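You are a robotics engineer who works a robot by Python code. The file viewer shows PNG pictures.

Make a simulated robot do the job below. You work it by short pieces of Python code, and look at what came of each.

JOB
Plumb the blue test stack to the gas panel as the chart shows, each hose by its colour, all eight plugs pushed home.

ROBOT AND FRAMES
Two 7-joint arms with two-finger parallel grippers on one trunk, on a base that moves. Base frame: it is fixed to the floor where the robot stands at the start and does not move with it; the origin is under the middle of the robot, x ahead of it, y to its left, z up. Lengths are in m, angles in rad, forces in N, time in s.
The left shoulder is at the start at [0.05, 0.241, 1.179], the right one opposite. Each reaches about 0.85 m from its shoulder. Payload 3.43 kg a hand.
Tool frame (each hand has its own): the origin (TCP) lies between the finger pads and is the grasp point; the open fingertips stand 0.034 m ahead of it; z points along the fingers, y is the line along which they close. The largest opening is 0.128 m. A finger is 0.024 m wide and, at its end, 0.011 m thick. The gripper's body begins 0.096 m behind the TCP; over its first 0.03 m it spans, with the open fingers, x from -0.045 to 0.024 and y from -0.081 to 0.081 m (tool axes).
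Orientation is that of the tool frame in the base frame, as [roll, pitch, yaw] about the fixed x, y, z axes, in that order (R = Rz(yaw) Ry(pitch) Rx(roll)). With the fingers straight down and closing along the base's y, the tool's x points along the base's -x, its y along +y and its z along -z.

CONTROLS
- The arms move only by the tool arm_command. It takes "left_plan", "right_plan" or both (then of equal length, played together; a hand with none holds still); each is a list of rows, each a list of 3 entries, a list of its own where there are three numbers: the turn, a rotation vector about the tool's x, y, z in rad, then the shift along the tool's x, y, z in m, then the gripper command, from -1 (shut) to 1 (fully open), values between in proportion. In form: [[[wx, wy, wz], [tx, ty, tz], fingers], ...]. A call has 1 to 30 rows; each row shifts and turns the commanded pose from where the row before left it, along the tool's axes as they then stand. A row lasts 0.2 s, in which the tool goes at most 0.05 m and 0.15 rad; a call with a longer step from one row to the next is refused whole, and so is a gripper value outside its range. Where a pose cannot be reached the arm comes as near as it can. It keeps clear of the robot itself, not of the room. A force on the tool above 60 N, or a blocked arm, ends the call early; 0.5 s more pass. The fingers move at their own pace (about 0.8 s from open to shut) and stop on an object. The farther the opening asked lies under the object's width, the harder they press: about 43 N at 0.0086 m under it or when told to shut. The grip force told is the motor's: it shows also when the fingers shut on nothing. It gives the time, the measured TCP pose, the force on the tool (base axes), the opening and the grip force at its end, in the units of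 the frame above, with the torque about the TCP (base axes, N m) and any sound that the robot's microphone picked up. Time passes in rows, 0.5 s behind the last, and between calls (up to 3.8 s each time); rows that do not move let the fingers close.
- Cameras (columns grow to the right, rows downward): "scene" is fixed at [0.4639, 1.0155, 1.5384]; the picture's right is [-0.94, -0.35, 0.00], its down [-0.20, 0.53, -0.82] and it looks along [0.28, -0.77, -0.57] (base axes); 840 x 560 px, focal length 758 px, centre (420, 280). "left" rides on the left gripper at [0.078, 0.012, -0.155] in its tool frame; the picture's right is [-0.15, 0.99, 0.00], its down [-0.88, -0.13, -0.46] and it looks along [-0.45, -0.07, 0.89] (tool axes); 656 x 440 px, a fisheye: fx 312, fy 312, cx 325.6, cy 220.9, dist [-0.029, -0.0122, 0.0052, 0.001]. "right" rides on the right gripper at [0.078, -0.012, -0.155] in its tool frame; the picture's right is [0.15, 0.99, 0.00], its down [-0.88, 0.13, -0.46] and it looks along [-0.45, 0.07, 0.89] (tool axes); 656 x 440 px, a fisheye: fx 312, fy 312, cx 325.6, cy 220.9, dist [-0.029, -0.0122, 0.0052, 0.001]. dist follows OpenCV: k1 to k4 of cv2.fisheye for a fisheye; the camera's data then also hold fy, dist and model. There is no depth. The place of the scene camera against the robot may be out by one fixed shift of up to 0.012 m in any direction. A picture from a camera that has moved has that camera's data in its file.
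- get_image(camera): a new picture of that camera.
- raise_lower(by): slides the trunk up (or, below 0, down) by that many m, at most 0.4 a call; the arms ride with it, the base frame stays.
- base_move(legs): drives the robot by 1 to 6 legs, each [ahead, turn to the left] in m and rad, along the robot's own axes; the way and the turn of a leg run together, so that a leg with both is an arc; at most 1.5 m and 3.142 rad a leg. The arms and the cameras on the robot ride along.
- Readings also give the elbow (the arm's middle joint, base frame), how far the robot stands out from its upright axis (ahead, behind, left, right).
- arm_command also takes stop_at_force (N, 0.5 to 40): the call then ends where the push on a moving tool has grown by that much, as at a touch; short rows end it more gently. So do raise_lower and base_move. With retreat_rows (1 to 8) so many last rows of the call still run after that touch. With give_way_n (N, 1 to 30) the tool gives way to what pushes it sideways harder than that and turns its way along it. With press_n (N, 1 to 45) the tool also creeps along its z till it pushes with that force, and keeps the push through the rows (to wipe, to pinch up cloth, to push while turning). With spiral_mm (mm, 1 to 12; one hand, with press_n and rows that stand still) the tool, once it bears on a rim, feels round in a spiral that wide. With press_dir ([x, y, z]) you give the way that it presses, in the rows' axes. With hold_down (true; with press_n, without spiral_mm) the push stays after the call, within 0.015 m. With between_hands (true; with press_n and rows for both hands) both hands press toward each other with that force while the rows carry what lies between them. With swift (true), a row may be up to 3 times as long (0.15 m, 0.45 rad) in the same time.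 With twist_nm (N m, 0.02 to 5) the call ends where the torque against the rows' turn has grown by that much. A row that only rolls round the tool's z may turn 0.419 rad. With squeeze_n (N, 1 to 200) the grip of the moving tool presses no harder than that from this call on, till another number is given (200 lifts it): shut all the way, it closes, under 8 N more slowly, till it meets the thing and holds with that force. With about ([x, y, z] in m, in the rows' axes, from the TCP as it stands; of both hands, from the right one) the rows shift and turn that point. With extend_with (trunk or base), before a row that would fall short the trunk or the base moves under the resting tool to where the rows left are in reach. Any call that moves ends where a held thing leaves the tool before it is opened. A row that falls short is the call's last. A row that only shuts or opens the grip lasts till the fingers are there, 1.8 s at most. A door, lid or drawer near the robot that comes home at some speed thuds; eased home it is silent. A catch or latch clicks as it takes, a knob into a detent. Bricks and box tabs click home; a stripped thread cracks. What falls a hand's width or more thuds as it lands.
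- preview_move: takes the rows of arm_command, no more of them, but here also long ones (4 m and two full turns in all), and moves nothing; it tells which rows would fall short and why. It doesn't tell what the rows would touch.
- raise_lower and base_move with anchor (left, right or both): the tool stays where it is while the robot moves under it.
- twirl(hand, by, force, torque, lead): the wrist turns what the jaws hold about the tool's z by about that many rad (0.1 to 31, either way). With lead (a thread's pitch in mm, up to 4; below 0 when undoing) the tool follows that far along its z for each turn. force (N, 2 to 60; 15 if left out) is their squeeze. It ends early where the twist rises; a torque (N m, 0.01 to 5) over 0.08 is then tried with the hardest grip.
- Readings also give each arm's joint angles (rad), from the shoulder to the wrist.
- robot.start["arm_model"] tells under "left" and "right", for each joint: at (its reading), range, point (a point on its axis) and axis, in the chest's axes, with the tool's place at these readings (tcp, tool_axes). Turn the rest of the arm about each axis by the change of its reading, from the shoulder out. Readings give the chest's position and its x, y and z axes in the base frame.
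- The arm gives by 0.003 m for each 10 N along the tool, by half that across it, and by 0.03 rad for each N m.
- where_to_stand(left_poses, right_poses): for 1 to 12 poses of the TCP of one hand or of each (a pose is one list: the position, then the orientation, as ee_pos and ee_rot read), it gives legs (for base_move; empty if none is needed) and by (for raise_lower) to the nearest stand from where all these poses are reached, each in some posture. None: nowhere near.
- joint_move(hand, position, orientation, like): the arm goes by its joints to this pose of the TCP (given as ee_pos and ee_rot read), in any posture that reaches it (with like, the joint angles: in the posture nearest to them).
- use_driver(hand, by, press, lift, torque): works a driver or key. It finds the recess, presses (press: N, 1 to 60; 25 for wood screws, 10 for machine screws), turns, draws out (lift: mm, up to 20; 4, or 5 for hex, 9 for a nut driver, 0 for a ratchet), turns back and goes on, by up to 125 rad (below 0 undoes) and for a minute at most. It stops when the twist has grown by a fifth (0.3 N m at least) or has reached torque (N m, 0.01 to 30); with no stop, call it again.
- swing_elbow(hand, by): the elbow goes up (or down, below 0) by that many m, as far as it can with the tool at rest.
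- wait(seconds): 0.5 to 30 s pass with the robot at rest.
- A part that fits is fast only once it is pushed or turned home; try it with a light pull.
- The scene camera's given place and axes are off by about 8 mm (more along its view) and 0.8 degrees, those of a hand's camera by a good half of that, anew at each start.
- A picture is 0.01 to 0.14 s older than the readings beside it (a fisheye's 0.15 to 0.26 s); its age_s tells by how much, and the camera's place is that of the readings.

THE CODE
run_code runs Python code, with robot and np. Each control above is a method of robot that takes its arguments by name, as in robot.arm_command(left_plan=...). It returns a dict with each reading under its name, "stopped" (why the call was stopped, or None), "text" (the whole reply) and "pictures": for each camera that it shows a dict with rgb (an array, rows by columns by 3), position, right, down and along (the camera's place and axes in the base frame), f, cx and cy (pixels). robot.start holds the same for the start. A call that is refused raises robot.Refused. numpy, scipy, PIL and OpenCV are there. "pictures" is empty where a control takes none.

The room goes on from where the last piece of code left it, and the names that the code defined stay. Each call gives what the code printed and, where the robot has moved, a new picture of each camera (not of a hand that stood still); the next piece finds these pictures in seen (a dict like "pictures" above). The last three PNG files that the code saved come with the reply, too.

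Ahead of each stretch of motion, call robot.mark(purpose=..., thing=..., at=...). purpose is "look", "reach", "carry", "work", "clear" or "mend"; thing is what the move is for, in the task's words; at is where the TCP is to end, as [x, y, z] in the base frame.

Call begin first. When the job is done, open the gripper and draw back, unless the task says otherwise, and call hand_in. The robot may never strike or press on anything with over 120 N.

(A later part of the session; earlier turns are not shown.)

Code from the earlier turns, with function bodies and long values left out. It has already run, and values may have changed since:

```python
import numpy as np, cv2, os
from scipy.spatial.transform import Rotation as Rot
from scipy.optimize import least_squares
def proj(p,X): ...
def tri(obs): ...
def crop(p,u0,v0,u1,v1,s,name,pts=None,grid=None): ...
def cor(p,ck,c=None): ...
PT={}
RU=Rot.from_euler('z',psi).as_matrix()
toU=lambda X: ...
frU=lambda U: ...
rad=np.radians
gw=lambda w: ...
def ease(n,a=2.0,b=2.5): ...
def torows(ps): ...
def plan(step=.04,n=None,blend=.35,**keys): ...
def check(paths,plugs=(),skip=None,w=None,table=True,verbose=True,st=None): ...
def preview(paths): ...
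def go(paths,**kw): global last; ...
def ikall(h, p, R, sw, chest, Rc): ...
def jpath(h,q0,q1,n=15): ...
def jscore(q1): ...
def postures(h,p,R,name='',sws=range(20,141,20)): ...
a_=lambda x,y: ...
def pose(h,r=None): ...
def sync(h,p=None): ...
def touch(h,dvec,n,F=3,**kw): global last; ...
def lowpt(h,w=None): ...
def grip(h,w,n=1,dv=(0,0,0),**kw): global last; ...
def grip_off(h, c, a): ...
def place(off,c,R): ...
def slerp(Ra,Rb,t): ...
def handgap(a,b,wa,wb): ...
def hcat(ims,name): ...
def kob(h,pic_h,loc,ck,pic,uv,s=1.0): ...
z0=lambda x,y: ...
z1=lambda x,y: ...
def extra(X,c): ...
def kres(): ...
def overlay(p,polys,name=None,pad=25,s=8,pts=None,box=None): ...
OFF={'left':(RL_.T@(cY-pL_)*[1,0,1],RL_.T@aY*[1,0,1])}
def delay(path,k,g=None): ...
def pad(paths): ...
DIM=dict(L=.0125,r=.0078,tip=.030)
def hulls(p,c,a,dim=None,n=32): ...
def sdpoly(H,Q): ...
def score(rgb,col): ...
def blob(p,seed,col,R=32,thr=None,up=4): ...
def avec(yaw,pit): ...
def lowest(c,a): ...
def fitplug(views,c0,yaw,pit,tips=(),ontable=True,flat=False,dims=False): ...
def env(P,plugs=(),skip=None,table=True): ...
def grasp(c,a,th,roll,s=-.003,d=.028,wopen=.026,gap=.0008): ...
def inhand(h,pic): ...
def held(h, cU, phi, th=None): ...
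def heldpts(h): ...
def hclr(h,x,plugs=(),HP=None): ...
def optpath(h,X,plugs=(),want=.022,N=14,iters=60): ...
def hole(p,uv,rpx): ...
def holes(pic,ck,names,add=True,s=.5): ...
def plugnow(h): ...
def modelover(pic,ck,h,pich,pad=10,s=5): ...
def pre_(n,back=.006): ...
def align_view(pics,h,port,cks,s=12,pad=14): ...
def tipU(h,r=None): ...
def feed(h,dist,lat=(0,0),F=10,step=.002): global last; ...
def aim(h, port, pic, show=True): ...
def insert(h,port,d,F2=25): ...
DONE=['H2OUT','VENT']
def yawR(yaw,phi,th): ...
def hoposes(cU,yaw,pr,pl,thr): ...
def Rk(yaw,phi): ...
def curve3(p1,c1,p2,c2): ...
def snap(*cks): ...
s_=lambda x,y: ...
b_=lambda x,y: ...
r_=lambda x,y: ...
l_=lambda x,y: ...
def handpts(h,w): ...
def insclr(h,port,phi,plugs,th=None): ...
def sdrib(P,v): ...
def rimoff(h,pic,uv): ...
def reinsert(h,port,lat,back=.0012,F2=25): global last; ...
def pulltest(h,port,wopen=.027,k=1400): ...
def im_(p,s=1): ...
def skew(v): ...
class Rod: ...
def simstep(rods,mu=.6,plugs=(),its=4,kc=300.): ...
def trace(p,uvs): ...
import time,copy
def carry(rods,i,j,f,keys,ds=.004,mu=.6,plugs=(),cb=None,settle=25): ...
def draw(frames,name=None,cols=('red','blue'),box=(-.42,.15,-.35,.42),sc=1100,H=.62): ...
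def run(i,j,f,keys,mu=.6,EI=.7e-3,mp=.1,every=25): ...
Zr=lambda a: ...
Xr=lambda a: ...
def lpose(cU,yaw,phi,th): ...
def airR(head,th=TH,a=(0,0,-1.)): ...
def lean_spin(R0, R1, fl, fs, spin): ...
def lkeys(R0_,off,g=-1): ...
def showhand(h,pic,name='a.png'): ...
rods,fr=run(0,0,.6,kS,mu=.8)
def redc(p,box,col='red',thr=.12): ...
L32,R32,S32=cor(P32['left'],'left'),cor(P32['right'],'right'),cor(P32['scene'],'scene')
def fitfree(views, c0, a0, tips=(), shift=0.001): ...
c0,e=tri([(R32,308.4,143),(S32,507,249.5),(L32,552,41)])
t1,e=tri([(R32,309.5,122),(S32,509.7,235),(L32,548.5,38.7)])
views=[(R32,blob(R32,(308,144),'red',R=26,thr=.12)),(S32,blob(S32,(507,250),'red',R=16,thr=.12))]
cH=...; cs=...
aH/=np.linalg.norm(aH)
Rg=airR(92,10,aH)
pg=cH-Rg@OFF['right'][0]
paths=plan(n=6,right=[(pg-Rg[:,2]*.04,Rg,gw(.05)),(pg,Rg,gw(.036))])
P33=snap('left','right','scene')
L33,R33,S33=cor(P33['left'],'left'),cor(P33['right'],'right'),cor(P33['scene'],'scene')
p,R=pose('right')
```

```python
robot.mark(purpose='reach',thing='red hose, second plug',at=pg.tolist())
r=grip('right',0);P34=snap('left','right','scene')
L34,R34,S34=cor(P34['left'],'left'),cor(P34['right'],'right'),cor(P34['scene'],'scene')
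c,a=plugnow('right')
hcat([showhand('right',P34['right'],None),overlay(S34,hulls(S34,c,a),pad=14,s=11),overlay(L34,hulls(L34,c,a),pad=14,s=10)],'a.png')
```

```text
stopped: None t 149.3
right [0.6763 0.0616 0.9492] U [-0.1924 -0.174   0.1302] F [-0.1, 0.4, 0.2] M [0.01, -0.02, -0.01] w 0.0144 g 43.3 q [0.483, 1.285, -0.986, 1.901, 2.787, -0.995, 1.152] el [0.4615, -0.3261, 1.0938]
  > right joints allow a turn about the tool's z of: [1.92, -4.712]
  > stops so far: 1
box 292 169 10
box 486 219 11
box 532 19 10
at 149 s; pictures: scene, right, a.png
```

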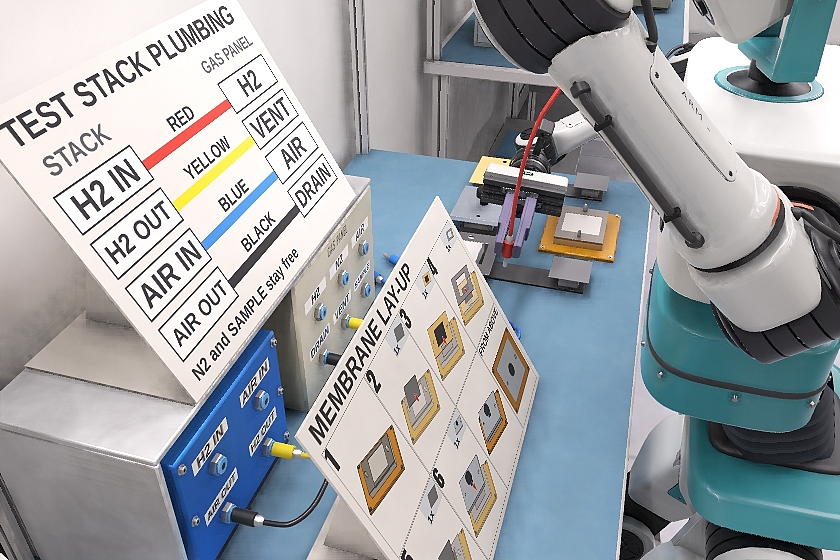

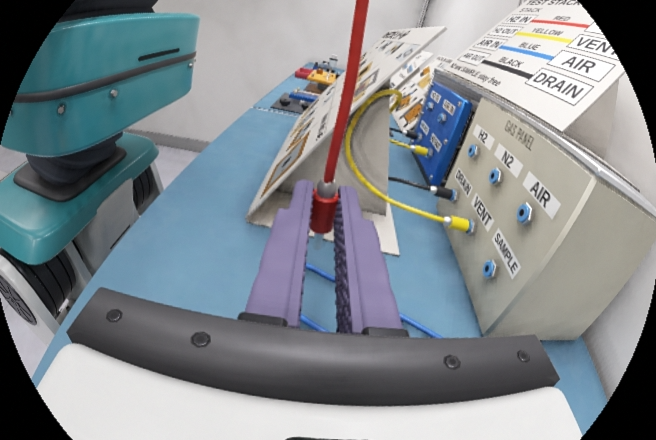

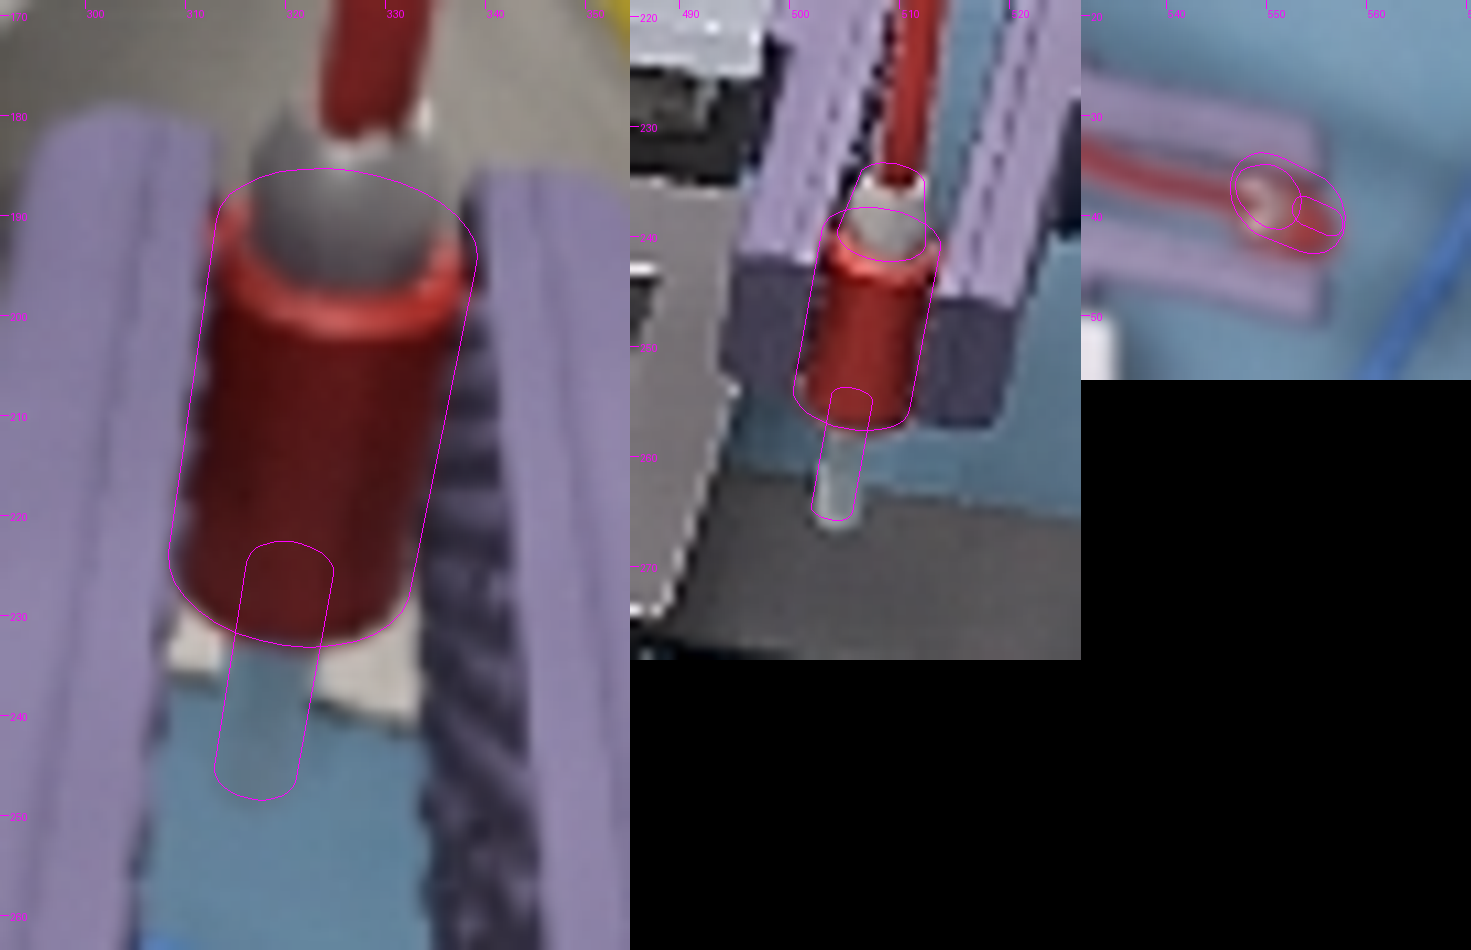

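```python
def toolD(R,R0): return RU.T@R@R0.T@RU
def simcarry(rod,paths,ends,mu=.7,plugs=(),every=3,sub=.004,others=()):
    # ends: hand -> rod end (0 or 1); the rod must already hang in the start poses
    j={h:(0,.6) if e==0 else (rod.m-1,.4) for h,e in ends.items()};Rr0={h:rod.R[j[h][0]].copy() for h in ends};fr=[];low=[]
    n=len(next(iter(paths.values())));rods=[rod,*others]
    for i in range(1,n):
        m=int(max(max(np.linalg.norm(paths[h][i][0]-paths[h][i-1][0])/sub,np.linalg.norm(Rot.from_matrix(paths[h][i][1]@paths[h][i-1][1].T).as_rotvec())/.03) for h in ends))+1
        for t in np.linspace(0,1,m+1)[1:]:
            for h in ends:
                a,b=paths[h][i-1],paths[h][i];R=slerp(a[1],b[1],t);p=a[0]+(b[0]-a[0])*t
                rod.hold[j[h][0]]=(j[h][1],toU(p+R@OFF[h][0]),toolD(R,paths[h][0][1])@Rr0[h])
            simstep(rods,mu,plugs)
        N=rod.nodes();low.append(N[N[:,1]<-.2][:,2].min() if (N[:,1]<-.2).any() else 1)
        if i%every==0: fr.append([r.nodes() for r in rods])
    for _ in range(60): simstep(rods,mu,plugs)
    fr.append([r.nodes() for r in rods]);print('lowest over racks %.3f'%min(low));return fr
redhang=copy.deepcopy(rods[0]);print(redhang.plug(0),redhang.plug(1),toU(plugnow('left')[0]),toU(plugnow('right')[0]))
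def keysU(h,X,g=-1): return [(*held(h,x[:3],x[3],x[4] if len(x)>4 else None),g) for x in X]
def timed(keysd,times,n):
    # keysd: hand -> poses (start included); times: hand -> time of each pose (0..1); smooth in between
    from scipy.interpolate import PchipInterpolator
    from scipy.spatial.transform import RotationSpline
    out={};s=np.r_[0,ease(n)]
    for h,ks in keysd.items():
        t=np.array(times[h],float);P_=PchipInterpolator(t,np.array([k[0] for k in ks]));Rm=Rot.from_matrix(ks[len(ks)//2][1])
        W=PchipInterpolator(t,np.array([(Rot.from_matrix(k[1])*Rm.inv()).as_rotvec() for k in ks]));G=np.array([k[2] for k in ks],float)
        out[h]=[(P_(x),(Rot.from_rotvec(W(x))*Rm).as_matrix(),float(np.interp(x,t,G))) for x in np.clip(s,t[0],t[-1])]
    return out
def rowmax(paths): return {h:(round(max(np.linalg.norm(r[0]) for r in torows(p)),3),round(max(np.linalg.norm(r[1]) for r in torows(p)),3)) for h,p in paths.items()}
def redplan(phiL):
    XL=[[-.07,-.12,.42,max(phiL,45),10],[-.045,-.075,.215,max(phiL,25),9],[-.04,0,.185,max(phiL,15),7],[-.04,.12,.18,max(phiL,10),7],[-.04,.27,.17,phiL,8],[*pre_('H2IN'),phiL]]
    Rm=held('right',[0,0,0],-50)[1];R0=pose('right')[1]
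    KR=[(frU([-.14,-.215,.17])-slerp(R0,Rm,.5)@OFF['right'][0],slerp(R0,Rm,.5),-1)]+keysU('right',[[-.06,-.27,.2,-48,10],[-.05,-.25,.2,-38,10],[-.045,-.16,.19,-22,10],[-.04,-.01,.17,-5,8],[*pre_('H2'),0]])
    t=[0,.22,.46,.56,.70,.88,1]
    return timed({'left':[(*pose('left'),-1)]+keysU('left',XL),'right':[(*pose('right'),-1)]+KR},{'left':t,'right':t},30)
ims=[]
for phiL in(0,55):
    paths=redplan(phiL);print(rowmax(paths));check(paths,DONE,w=.015,verbose=False)
    rod=copy.deepcopy(redhang);fr=simcarry(rod,paths,{'left':0,'right':1},plugs=DONE);ims.append(draw(fr,box=(-.35,.1,-.35,.42),sc=1000,H=.65))
ims[0].save('a.png');ims[1].save('b.png')
```

```text
(array([-0.1   , -0.16  ,  0.6149]), array([0.9994, 0.0133, 0.0317])) (array([-0.1774, -0.1498,  0.1146]), array([ 0.0681,  0.0427, -0.9968])) [-0.0996 -0.1599  0.6102] [-0.1925 -0.1492  0.1237]
{'left': (np.float64(0.072), np.float64(0.035)), 'right': (np.float64(0.153), np.float64(0.033))}
left min body 0.024 fing 0.027 arm 0.072 ikerr 0.0000 end q [ 2.26  1.08 -2.35  1.83  1.71 -1.2   0.64] elbow [0.4855 0.7184 1.2679]
right min body 0.026 fing 0.026 arm 0.050 ikerr 0.0000 end q [ 1.49 -0.12 -1.37  1.23  1.26 -1.7   1.29] elbow [0.6924 0.0349 1.1594]
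lowest over racks 0.113
{'left': (np.float64(0.018), np.float64(0.036)), 'right': (np.float64(0.153), np.float64(0.033))}
left min body 0.001 fing 0.027 arm 0.011 ikerr 0.0000 end q [ 1.41  1.33 -1.63  1.29  2.6  -1.29 -0.21] elbow [0.4442 0.7458 1.1627]
right min body 0.026 fing 0.026 arm 0.050 ikerr 0.0000 end q [ 1.49 -0.12 -1.37  1.23  1.26 -1.7   1.29] elbow [0.6924 0.0349 1.1594]
lowest over racks 0.111
at 149 s; pictures: a.png, b.png
```

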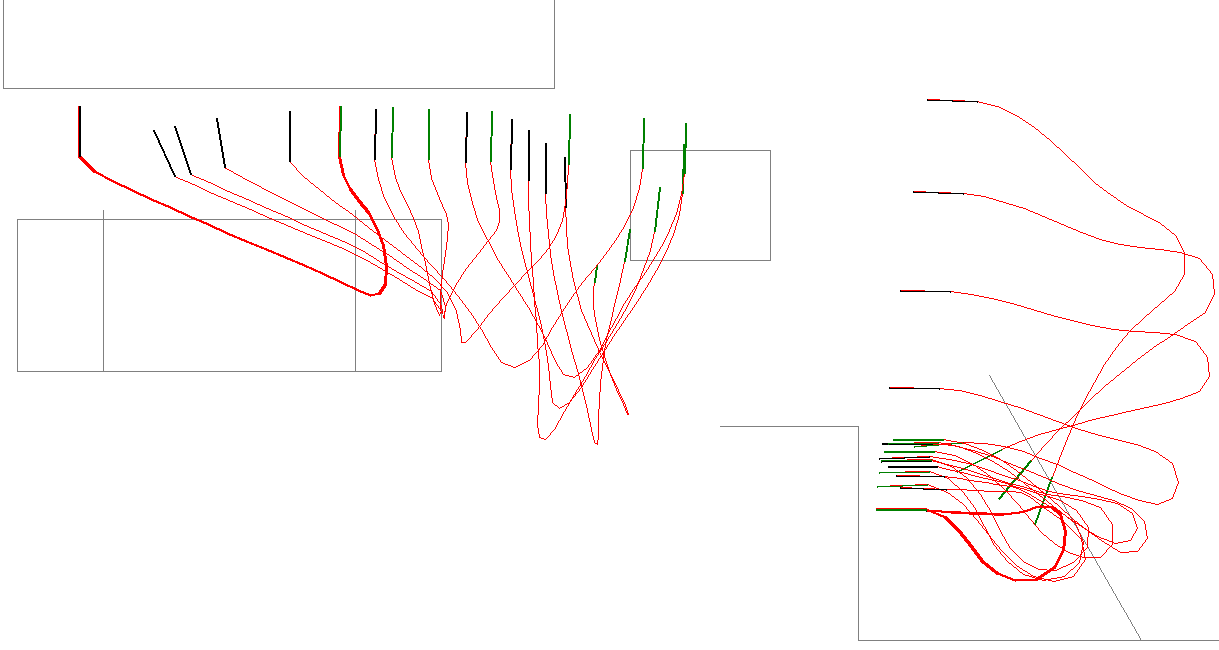

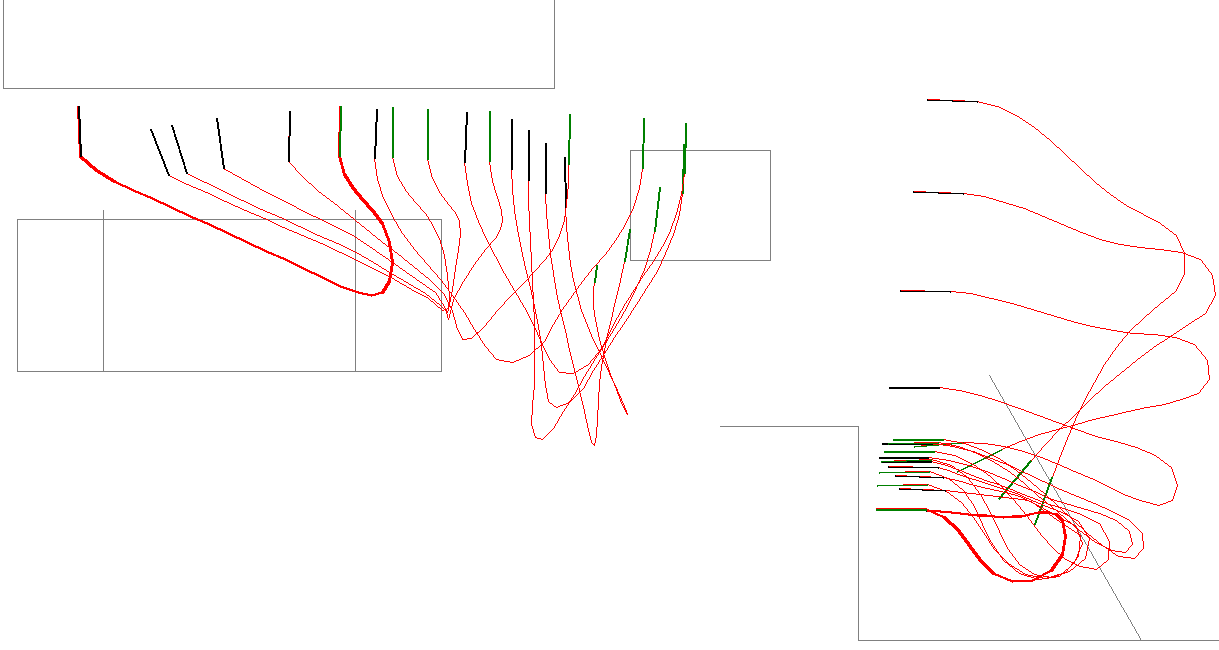

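```python
def redplan():
    XL=[[-.07,-.12,.42,42,10],[-.042,-.065,.21,20,9],[-.04,.03,.183,12,7],[-.04,.15,.18,8,7],[-.04,.275,.168,3,8],[*pre_('H2IN'),0]]
    Rm=held('right',[0,0,0],-50)[1];R0=pose('right')[1];Rq=slerp(R0,Rm,.42)
    KR=[(frU([-.135,-.22,.155])-Rq@OFF['right'][0],Rq,-1)]+keysU('right',[[-.05,-.31,.18,-52,8],[-.04,-.325,.18,-42,10],[-.04,-.265,.18,-32,10],[-.042,-.15,.175,-22,10],[-.042,-.085,.172,-15,10]])
    t=[0,.24,.5,.61,.73,.89,1]
    return timed({'left':[(*pose('left'),-1)]+keysU('left',XL),'right':[(*pose('right'),-1)]+KR},{'left':t,'right':t},30)
paths=redplan();print(rowmax(paths));check(paths,DONE,w=.015,verbose=False);preview(paths)
print('apart',max(np.linalg.norm(a[0]+a[1]@OFF['left'][0]-b[0]-b[1]@OFF['right'][0]) for a,b in list(zip(paths['left'],paths['right']))[6:]),'gap',min(handgap(a,b,.015,.015) for a,b in zip(paths['left'],paths['right'])))
rod=copy.deepcopy(redhang);fr=simcarry(rod,paths,{'left':0,'right':1},plugs=DONE,mu=.5,sub=.002,every=2);draw(fr,'a.png',box=(-.35,.1,-.37,.42),sc=1100,H=.65)
```

```text
{'left': (np.float64(0.057), np.float64(0.037)), 'right': (np.float64(0.157), np.float64(0.028))}
left min body 0.024 fing 0.027 arm 0.072 ikerr 0.0000 end q [ 2.25  1.09 -2.34  1.83  1.71 -1.2   0.64] elbow [0.4855 0.7188 1.2667]
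right min body 0.052 fing 0.040 arm 0.057 ikerr 0.0000 end q [ 1.37  0.54 -1.11  1.8   1.41 -1.64  1.19] elbow [ 0.6679 -0.1685  1.1314]
30 rows: every row is in reach
apart 0.428120415303919 gap 0.17668299848291247
lowest over racks 0.090
at 149 s; pictures: scene, a.png
```

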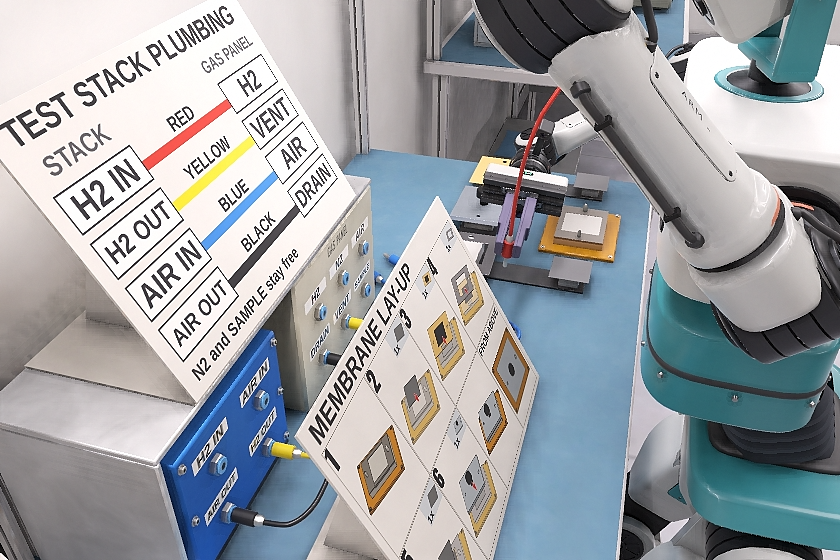

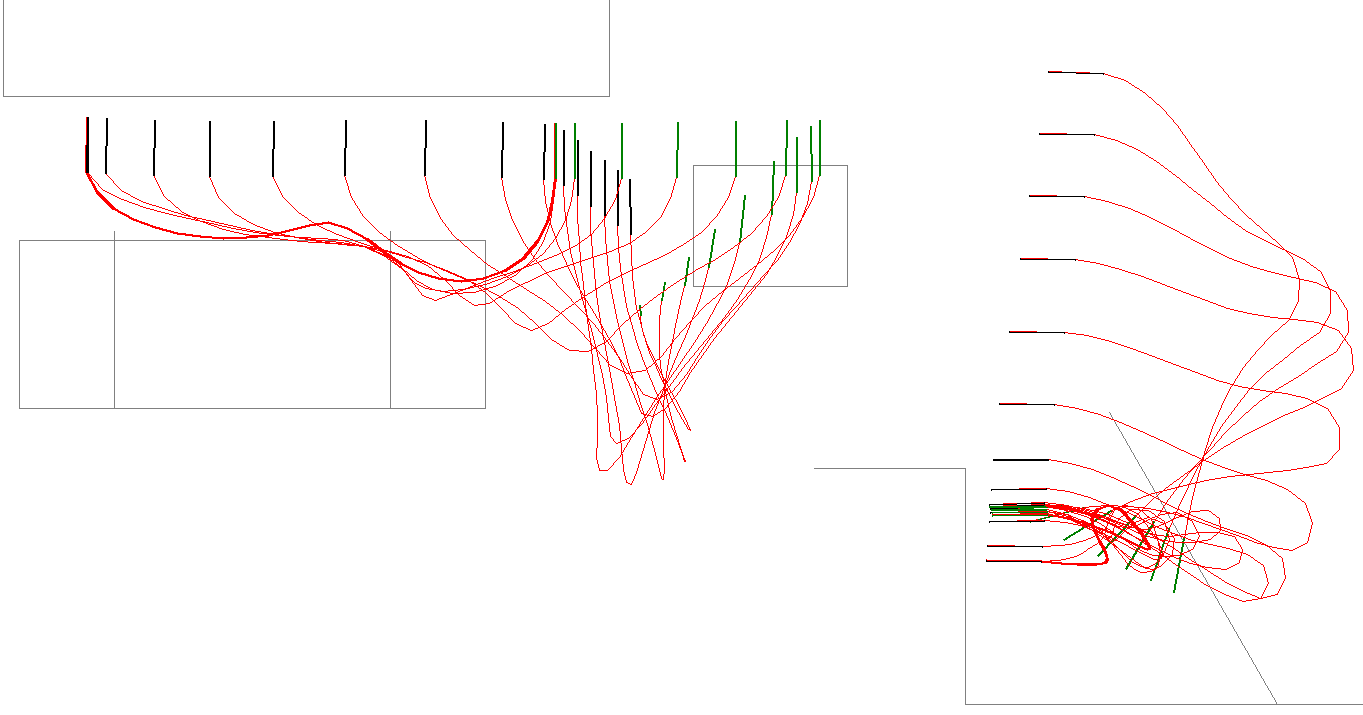

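```python
XL=[[-.06,-.12,.42,42,10],[-.04,-.065,.21,20,9],[-.04,.02,.183,12,7]]
Rm=held('right',[0,0,0],-50)[1];R0=pose('right')[1];Rq=slerp(R0,Rm,.48)
KR=[(frU([-.115,-.225,.155])-Rq@OFF['right'][0],Rq,-1)]+keysU('right',[[-.04,-.31,.18,-52,8],[-.035,-.33,.18,-42,10]])
t=[0,.42,.84,1]
paths=timed({'left':[(*pose('left'),-1)]+keysU('left',XL),'right':[(*pose('right'),-1)]+KR},{'left':t,'right':t},21)
print(rowmax(paths));check(paths,DONE,w=.015,verbose=False);preview(paths)
assert max(v[0] for v in rowmax(paths).values())<.149
robot.mark(purpose='carry',thing='red hose to H2 IN and H2',at=paths['left'][-1][0].tolist())
r=go(paths);P35=snap('left','right','scene')
```

```text
{'left': (np.float64(0.052), np.float64(0.031)), 'right': (np.float64(0.127), np.float64(0.016))}
left min body 0.039 fing 0.042 arm 0.124 ikerr 0.0000 end q [ 2.13  0.4  -2.05  1.68  2.05 -1.07  1.12] elbow [0.6152 0.5607 1.3266]
right min body 0.057 fing 0.079 arm 0.057 ikerr 0.0000 end q [ 1.    1.2  -0.77  1.51  2.02 -1.46  0.31] elbow [ 0.517  -0.315   1.1234]
21 rows: every row is in reach
stopped: None t 154.0
left [0.8075 0.268  1.0289] U [-0.0488  0.024   0.2099] F [-0.4, 0.2, -1.3] M [0.01, -0.01, 0.05] w 0.0141 g 43.3 q [2.129, 0.391, -2.049, 1.691, 2.047, -1.061, 1.147] el [0.6168, 0.5601, 1.329]
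right [ 0.8353 -0.1021  1.0193] U [-0.0436 -0.3471  0.2003] F [0.0, 0.7, 0.1] M [0.01, -0.01, -0.01] w 0.0144 g 43.2 q [0.974, 1.203, -0.75, 1.522, 2.016, -1.454, 0.305] el [0.5152, -0.3167, 1.1267]
  > left joints allow a turn about the tool's z of: [4.189, -2.269]
  > right joints allow a turn about the tool's z of: [2.618, -3.316]
  > stops so far: 1
left err [-0.0017 -0.002  -0.0007] [0.003 0.002 0.008]
right err [-0.001   0.0003  0.0009] [0.001 0.    0.001]
at 155 s; pictures: scene, right, left
```

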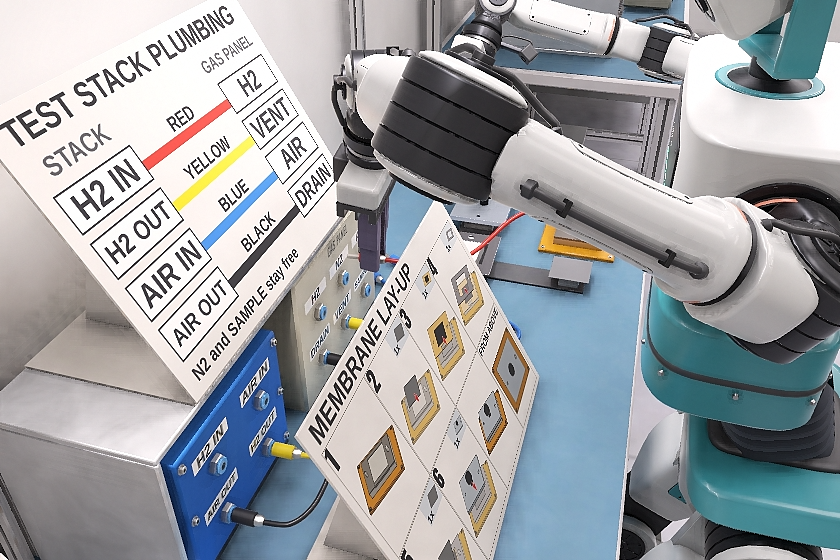

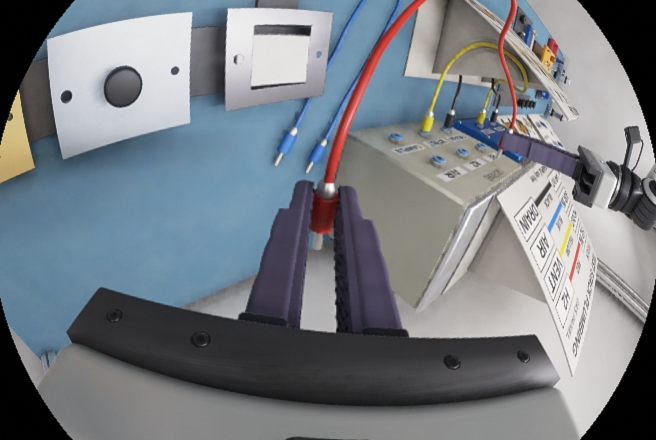

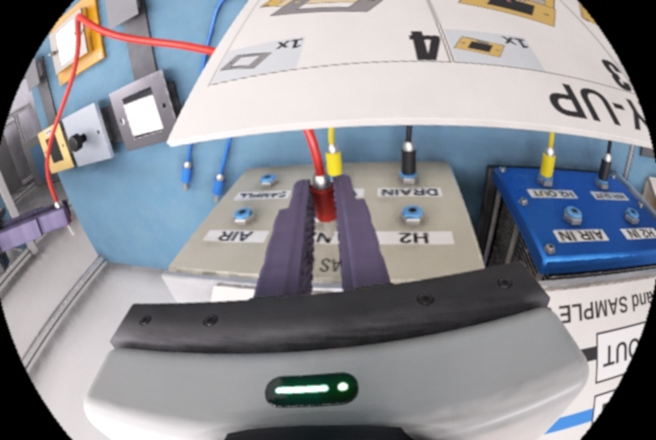

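```python
XL=[[-.04,.15,.18,8,7],[-.04,.275,.168,3,8],[*pre_('H2IN'),0]]
XR=[[-.04,-.27,.18,-32,10],[-.042,-.15,.175,-22,10],[-.042,-.085,.172,-15,10]]
t=[0,.37,.75,1]
paths=timed({'left':[(*pose('left'),-1)]+keysU('left',XL),'right':[(*pose('right'),-1)]+keysU('right',XR)},{'left':t,'right':t},16)
print(rowmax(paths));check(paths,DONE,w=.015,verbose=False);preview(paths)
robot.mark(purpose='carry',thing='red hose plug to H2 IN',at=paths['left'][-1][0].tolist())
r=go(paths);P36=snap('left','right','scene')
def aimview(h,port,P,others=(),s=10):
    d=aim(h,port,P[h]);T=inhand(h,P[h]);tip=OFF[h][0]+OFF[h][1]*DIM['tip'];uv=proj(T,tip).astype(int)
    a=crop(P[h],uv[0]-25,uv[1]-30,uv[0]+25,uv[1]+30,14,'/tmp/t.bmp',pts=[proj(T,tip+OFF[h][1]*x) for x in (0,d[0])])
    hcat([a]+align_view(P,h,port,others,s=s,pad=10),'a.png');return d
d=aimview('left','H2IN',P36,['scene'])
```

```text
{'left': (np.float64(0.023), np.float64(0.025)), 'right': (np.float64(0.035), np.float64(0.025))}
left min body 0.024 fing 0.027 arm 0.072 ikerr 0.0000 end q [ 2.24  1.09 -2.35  1.83  1.7  -1.19  0.65] elbow [0.4864 0.7191 1.27  ]
right min body 0.052 fing 0.040 arm 0.149 ikerr 0.0000 end q [ 1.35  0.54 -1.11  1.8   1.39 -1.64  1.19] elbow [ 0.6675 -0.1684  1.1315]
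16 rows: every row is in reach
stopped: None t 161.3
left [0.7925 0.5849 0.9742] U [-0.0445  0.3412  0.1552] F [0.1, -1.1, -0.9] M [-0.01, 0.05, 0.02] w 0.0141 g 43.2 q [2.086, 1.141, -2.126, 1.831, 1.634, -1.288, 0.651] el [0.4842, 0.7281, 1.2424]
right [0.8134 0.1546 1.0128] U [-0.0499 -0.0895  0.1938] F [-0.2, -0.1, -0.3] M [0.03, 0.0, -0.04] w 0.0144 g 43.3 q [1.354, 0.545, -1.114, 1.808, 1.396, -1.637, 1.192] el [0.6679, -0.1663, 1.1307]
  > left joints allow a turn about the tool's z of: [3.665, -2.269]
  > right joints allow a turn about the tool's z of: [1.92, -4.189]
  > stops so far: 1
left err [ 0.001   0.0003 -0.0023] [ 0.001  0.    -0.005]
right err [-0.0003  0.0022 -0.0034] [ 0.001 -0.001  0.005]
pixel [337.  238.9] model [330.3 241.4] prior [ 0.0046 -0.0005  0.0019] fused [0.004  0.0035 0.0012] axis [ 1.     -0.0012  0.0009]
left tip U [-0.0059  0.3419  0.1283] port U [-0.0011  0.341   0.1298] axis [ 1.     -0.0012  0.0009]
box 213 453 10
at 161 s; pictures: scene, right, left, a.png
```

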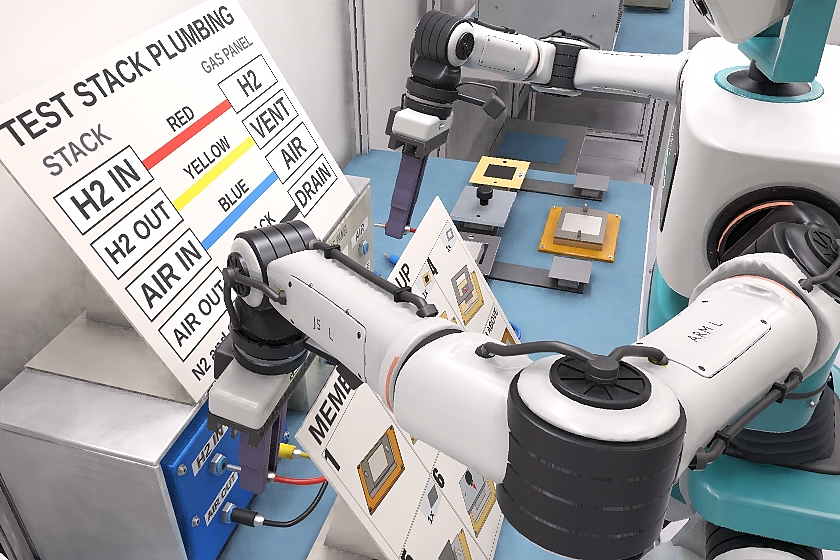

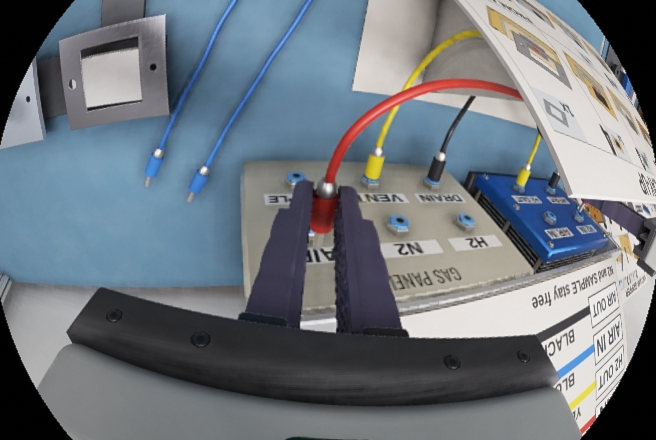

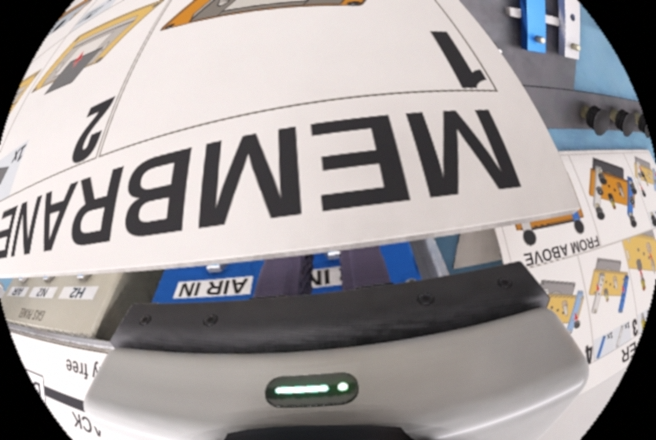

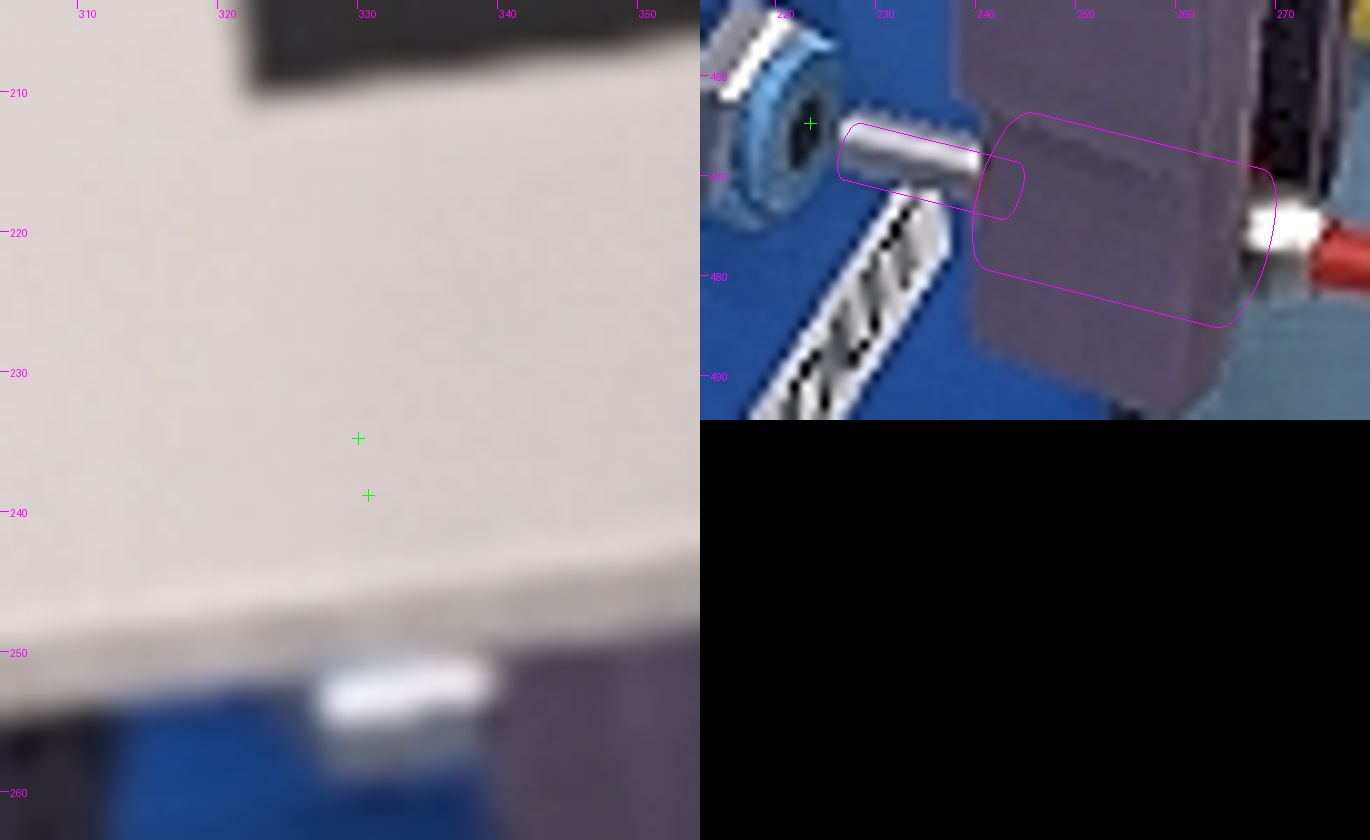

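```python
L36=cor(P36['left'],'left');S36=cor(P36['scene'],'scene')
def flat(n,dv=0,r=.0085): return [proj(L36,PT[n]+RU@[u,v+dv,r]) for u,v in((.006,-.0048),(.006,.0048),(.013,.0048),(.013,-.0048))]
a=overlay(L36,[np.array(flat('H2IN'))],pad=18,s=14);b=overlay(L36,[np.array(flat('AIRIN'))],pad=18,s=14);hcat([a,b],'a.png')
print(np.mean(flat('H2IN'),0),np.mean(flat('AIRIN'),0),np.mean(flat('H2IN',.001),0))
print(hole(P36['scene'],(222.7,466),3),proj(S36,PT['H2IN']),[proj(S36,PT['H2IN']+RU@e*.001)-proj(S36,PT['H2IN']) for e in np.eye(3)])
crop(P36['scene'],210,450,250,480,24,'b.png',grid=5)
```

```text
box 306 236 14
box 186 250 14
[331.9717 258.7447] [211.8401 271.7183] [333.3411 258.5743]
[223.0971 465.7057] [223.5927 464.8389] [array([-0.8992, -0.2213]), array([-0.4891,  0.7411]), array([-0.1458, -0.6819])]
at 161 s; pictures: a.png, b.png
```

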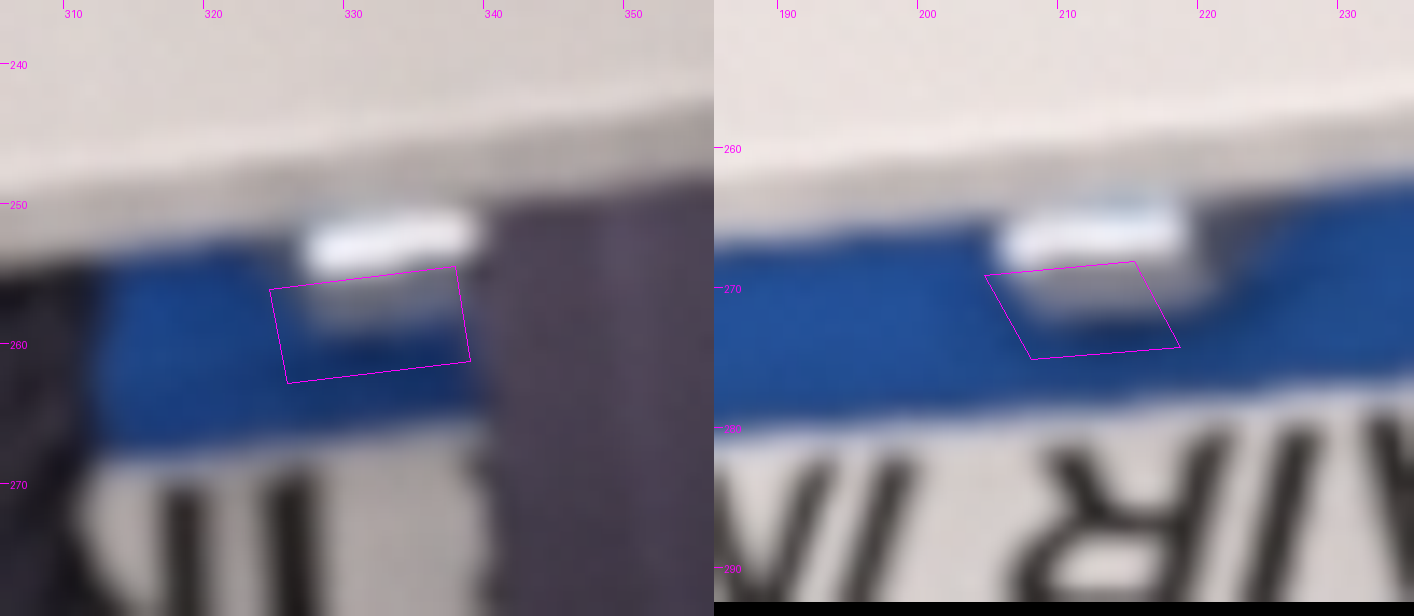

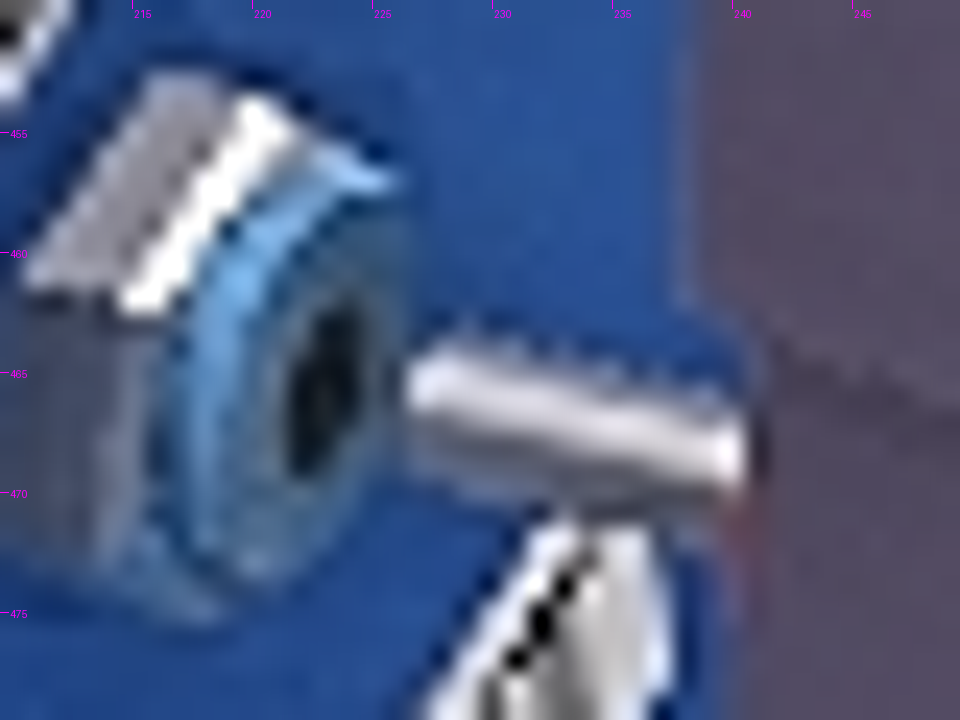

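```python
ok=insert('left','H2IN',np.array([0.0046,0.0006,0.0006]));print(ok)
```

```text
stopped: stopped in row 4 (left hand): the force on the tool changed by as much as was asked; the commanded pose now lies on the row's line, as far along as the tool got t 162.6
left [0.7957 0.585  0.9754] U [-0.0413  0.3412  0.1564] F [-2.6, -0.8, 0.7] M [-0.06, 0.08, -0.01] w 0.0141 g 42.7 q [2.075, 1.126, -2.119, 1.803, 1.648, -1.292, 0.639] el [0.4898, 0.7256, 1.2423]
  > left joints allow a turn about the tool's z of: [3.665, -2.269]
  > stops so far: 1
  > stopped in row 4 (left hand): the force on the tool changed by as much as was asked; the commanded pose now lies on the row's line, as far along as the tool got
tip [-0.0026  0.3409  0.1283] F_U [-2.6439 -0.64    0.7   ]
ON THE RIM
False
at 163 s; pictures: scene, left
```

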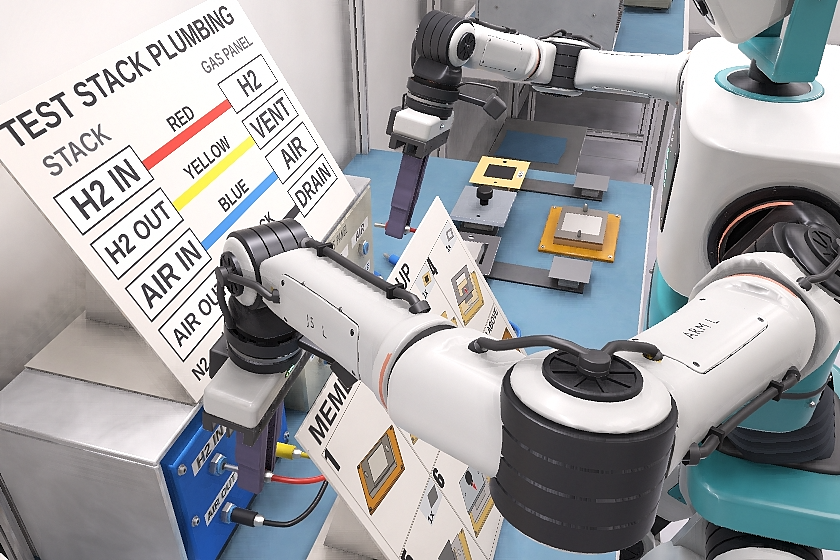

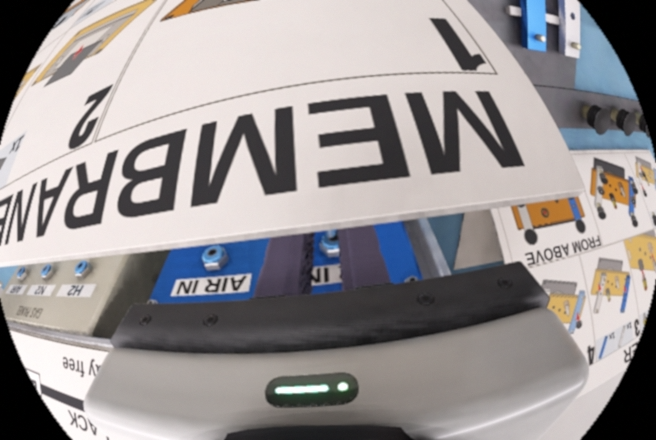

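```python
P37=snap('left','scene');T=inhand('left',P37['left']);tip=OFF['left'][0]+OFF['left'][1]*DIM['tip'];print(proj(T,tip),tipU('left'))
hcat([crop(P37['left'],310,215,350,260,18,'/tmp/t.bmp',pts=[proj(T,tip)],grid=5),crop(P37['scene'],210,450,245,480,24,'/tmp/t.bmp',grid=5)],'a.png')
```

```text
[330.095  234.8143] [-0.0015  0.3403  0.1289]
at 163 s; pictures: a.png
```

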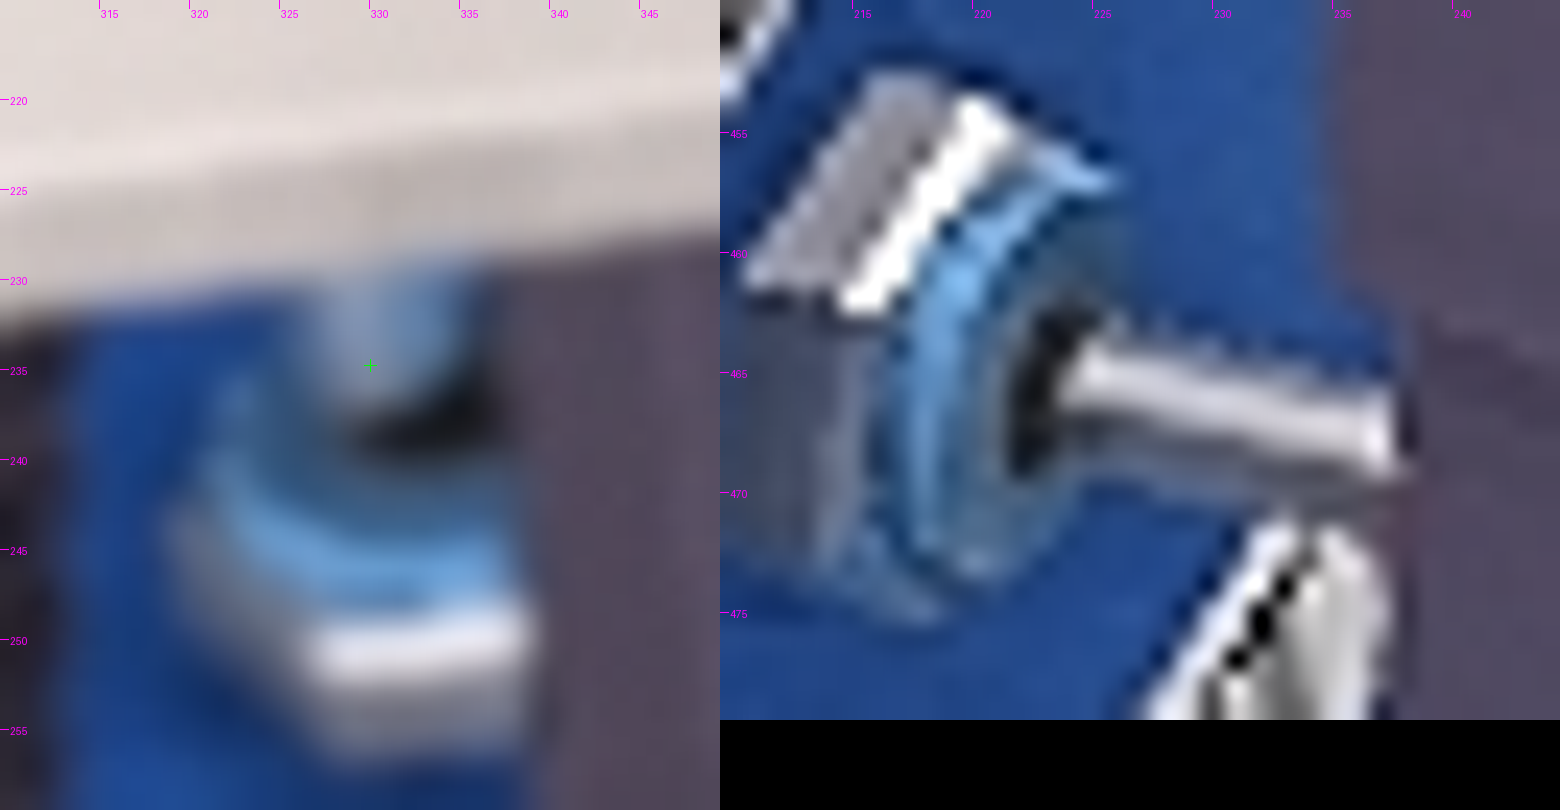

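```python
ok=reinsert('left','H2IN',(.001,.0016),back=.0008);print(ok)
```

```text
stopped: stopped in row 7 (left hand): the force on the tool changed by as much as was asked; the commanded pose now lies on the row's line, as far along as the tool got t 164.6
left [0.8056 0.5873 0.9794] U [-0.0313  0.3428  0.1604] F [1.8, 0.8, 0.8] M [0.08, -0.06, 0.15] w 0.0141 g 42.9 q [2.066, 1.112, -2.108, 1.778, 1.646, -1.293, 0.635] el [0.4961, 0.7214, 1.2431]
  > left joints allow a turn about the tool's z of: [3.491, -2.269]
  > stops so far: 1
  > stopped in row 7 (left hand): the force on the tool changed by as much as was asked; the commanded pose now lies on the row's line, as far along as the tool got
tip [0.0077 0.3431 0.1327] F_U [1.8454 0.6888 0.8   ]
stopped: None t 166.5
left [0.8143 0.588  0.9793] U [-0.0225  0.343   0.1603] F [-15.1, 2.5, 3.5] M [0.1, 0.21, 0.18] w 0.0141 g 43.4 q [2.04, 1.072, -2.094, 1.712, 1.672, -1.295, 0.6] el [0.5089, 0.7166, 1.2452]
  > left joints allow a turn about the tool's z of: [3.491, -2.443]
  > heard: snap
  > stops so far: 1
tip [0.016  0.343  0.1321] F_U [-14.9195   3.4159   3.5   ]
True
at 166 s; pictures: scene, left
```

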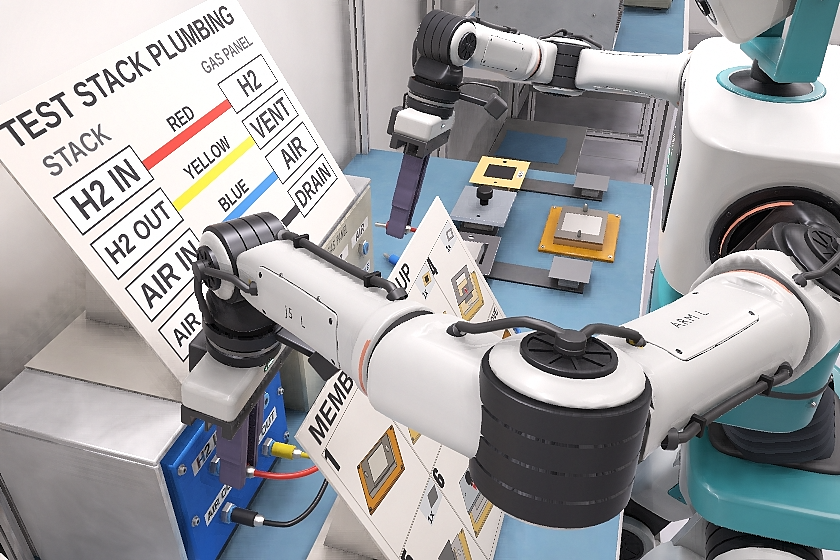

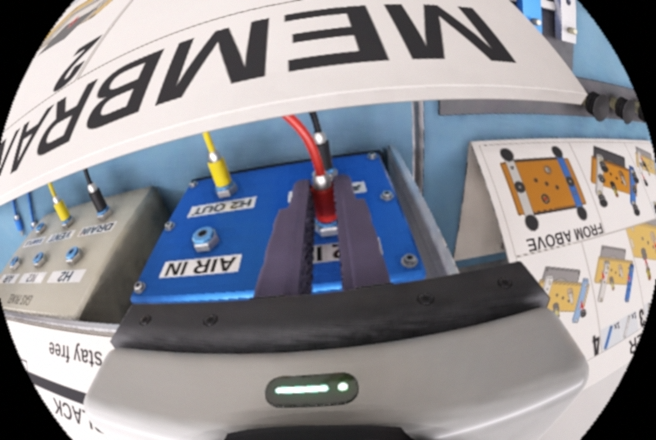

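```python
ok=pulltest('left','H2IN',wopen=.028,k=1550);print(ok)
if ok: DONE.append('H2IN')
P38=snap('left','right')
print(toU(plugnow('left')[0]),toU(plugnow('right')[0]))
```

```text
stopped: None t 168.0
left [0.8131 0.5883 0.9781] U [-0.0237  0.3434  0.1591] F [10.2, 2.5, -3.5] M [0.08, -0.11, 0.15] w 0.0141 g 43.1 q [2.051, 1.108, -2.091, 1.763, 1.639, -1.281, 0.623] el [0.4973, 0.7207, 1.2422]
  > left joints allow a turn about the tool's z of: [3.491, -2.269]
  > stops so far: 1
tip [0.0156 0.3432 0.1319] F_U [10.3334  1.8735 -3.5   ]
holds 10.33343422593013 -0.000458775131314473
stopped: None t 169.5
left [0.813  0.5882 0.9781] U [-0.0238  0.3433  0.1591] F [0.4, 0.1, -1.0] M [0.0, 0.0, 0.02] w 0.028 g 0.1 q [2.046, 1.105, -2.089, 1.758, 1.639, -1.279, 0.621] el [0.4978, 0.7214, 1.2402]
  > left joints allow a turn about the tool's z of: [3.491, -2.269]
  > stops so far: 1
True
[-0.0153  0.3436  0.132 ] [-0.0417 -0.0845  0.1699]
at 170 s; pictures: scene, left
```

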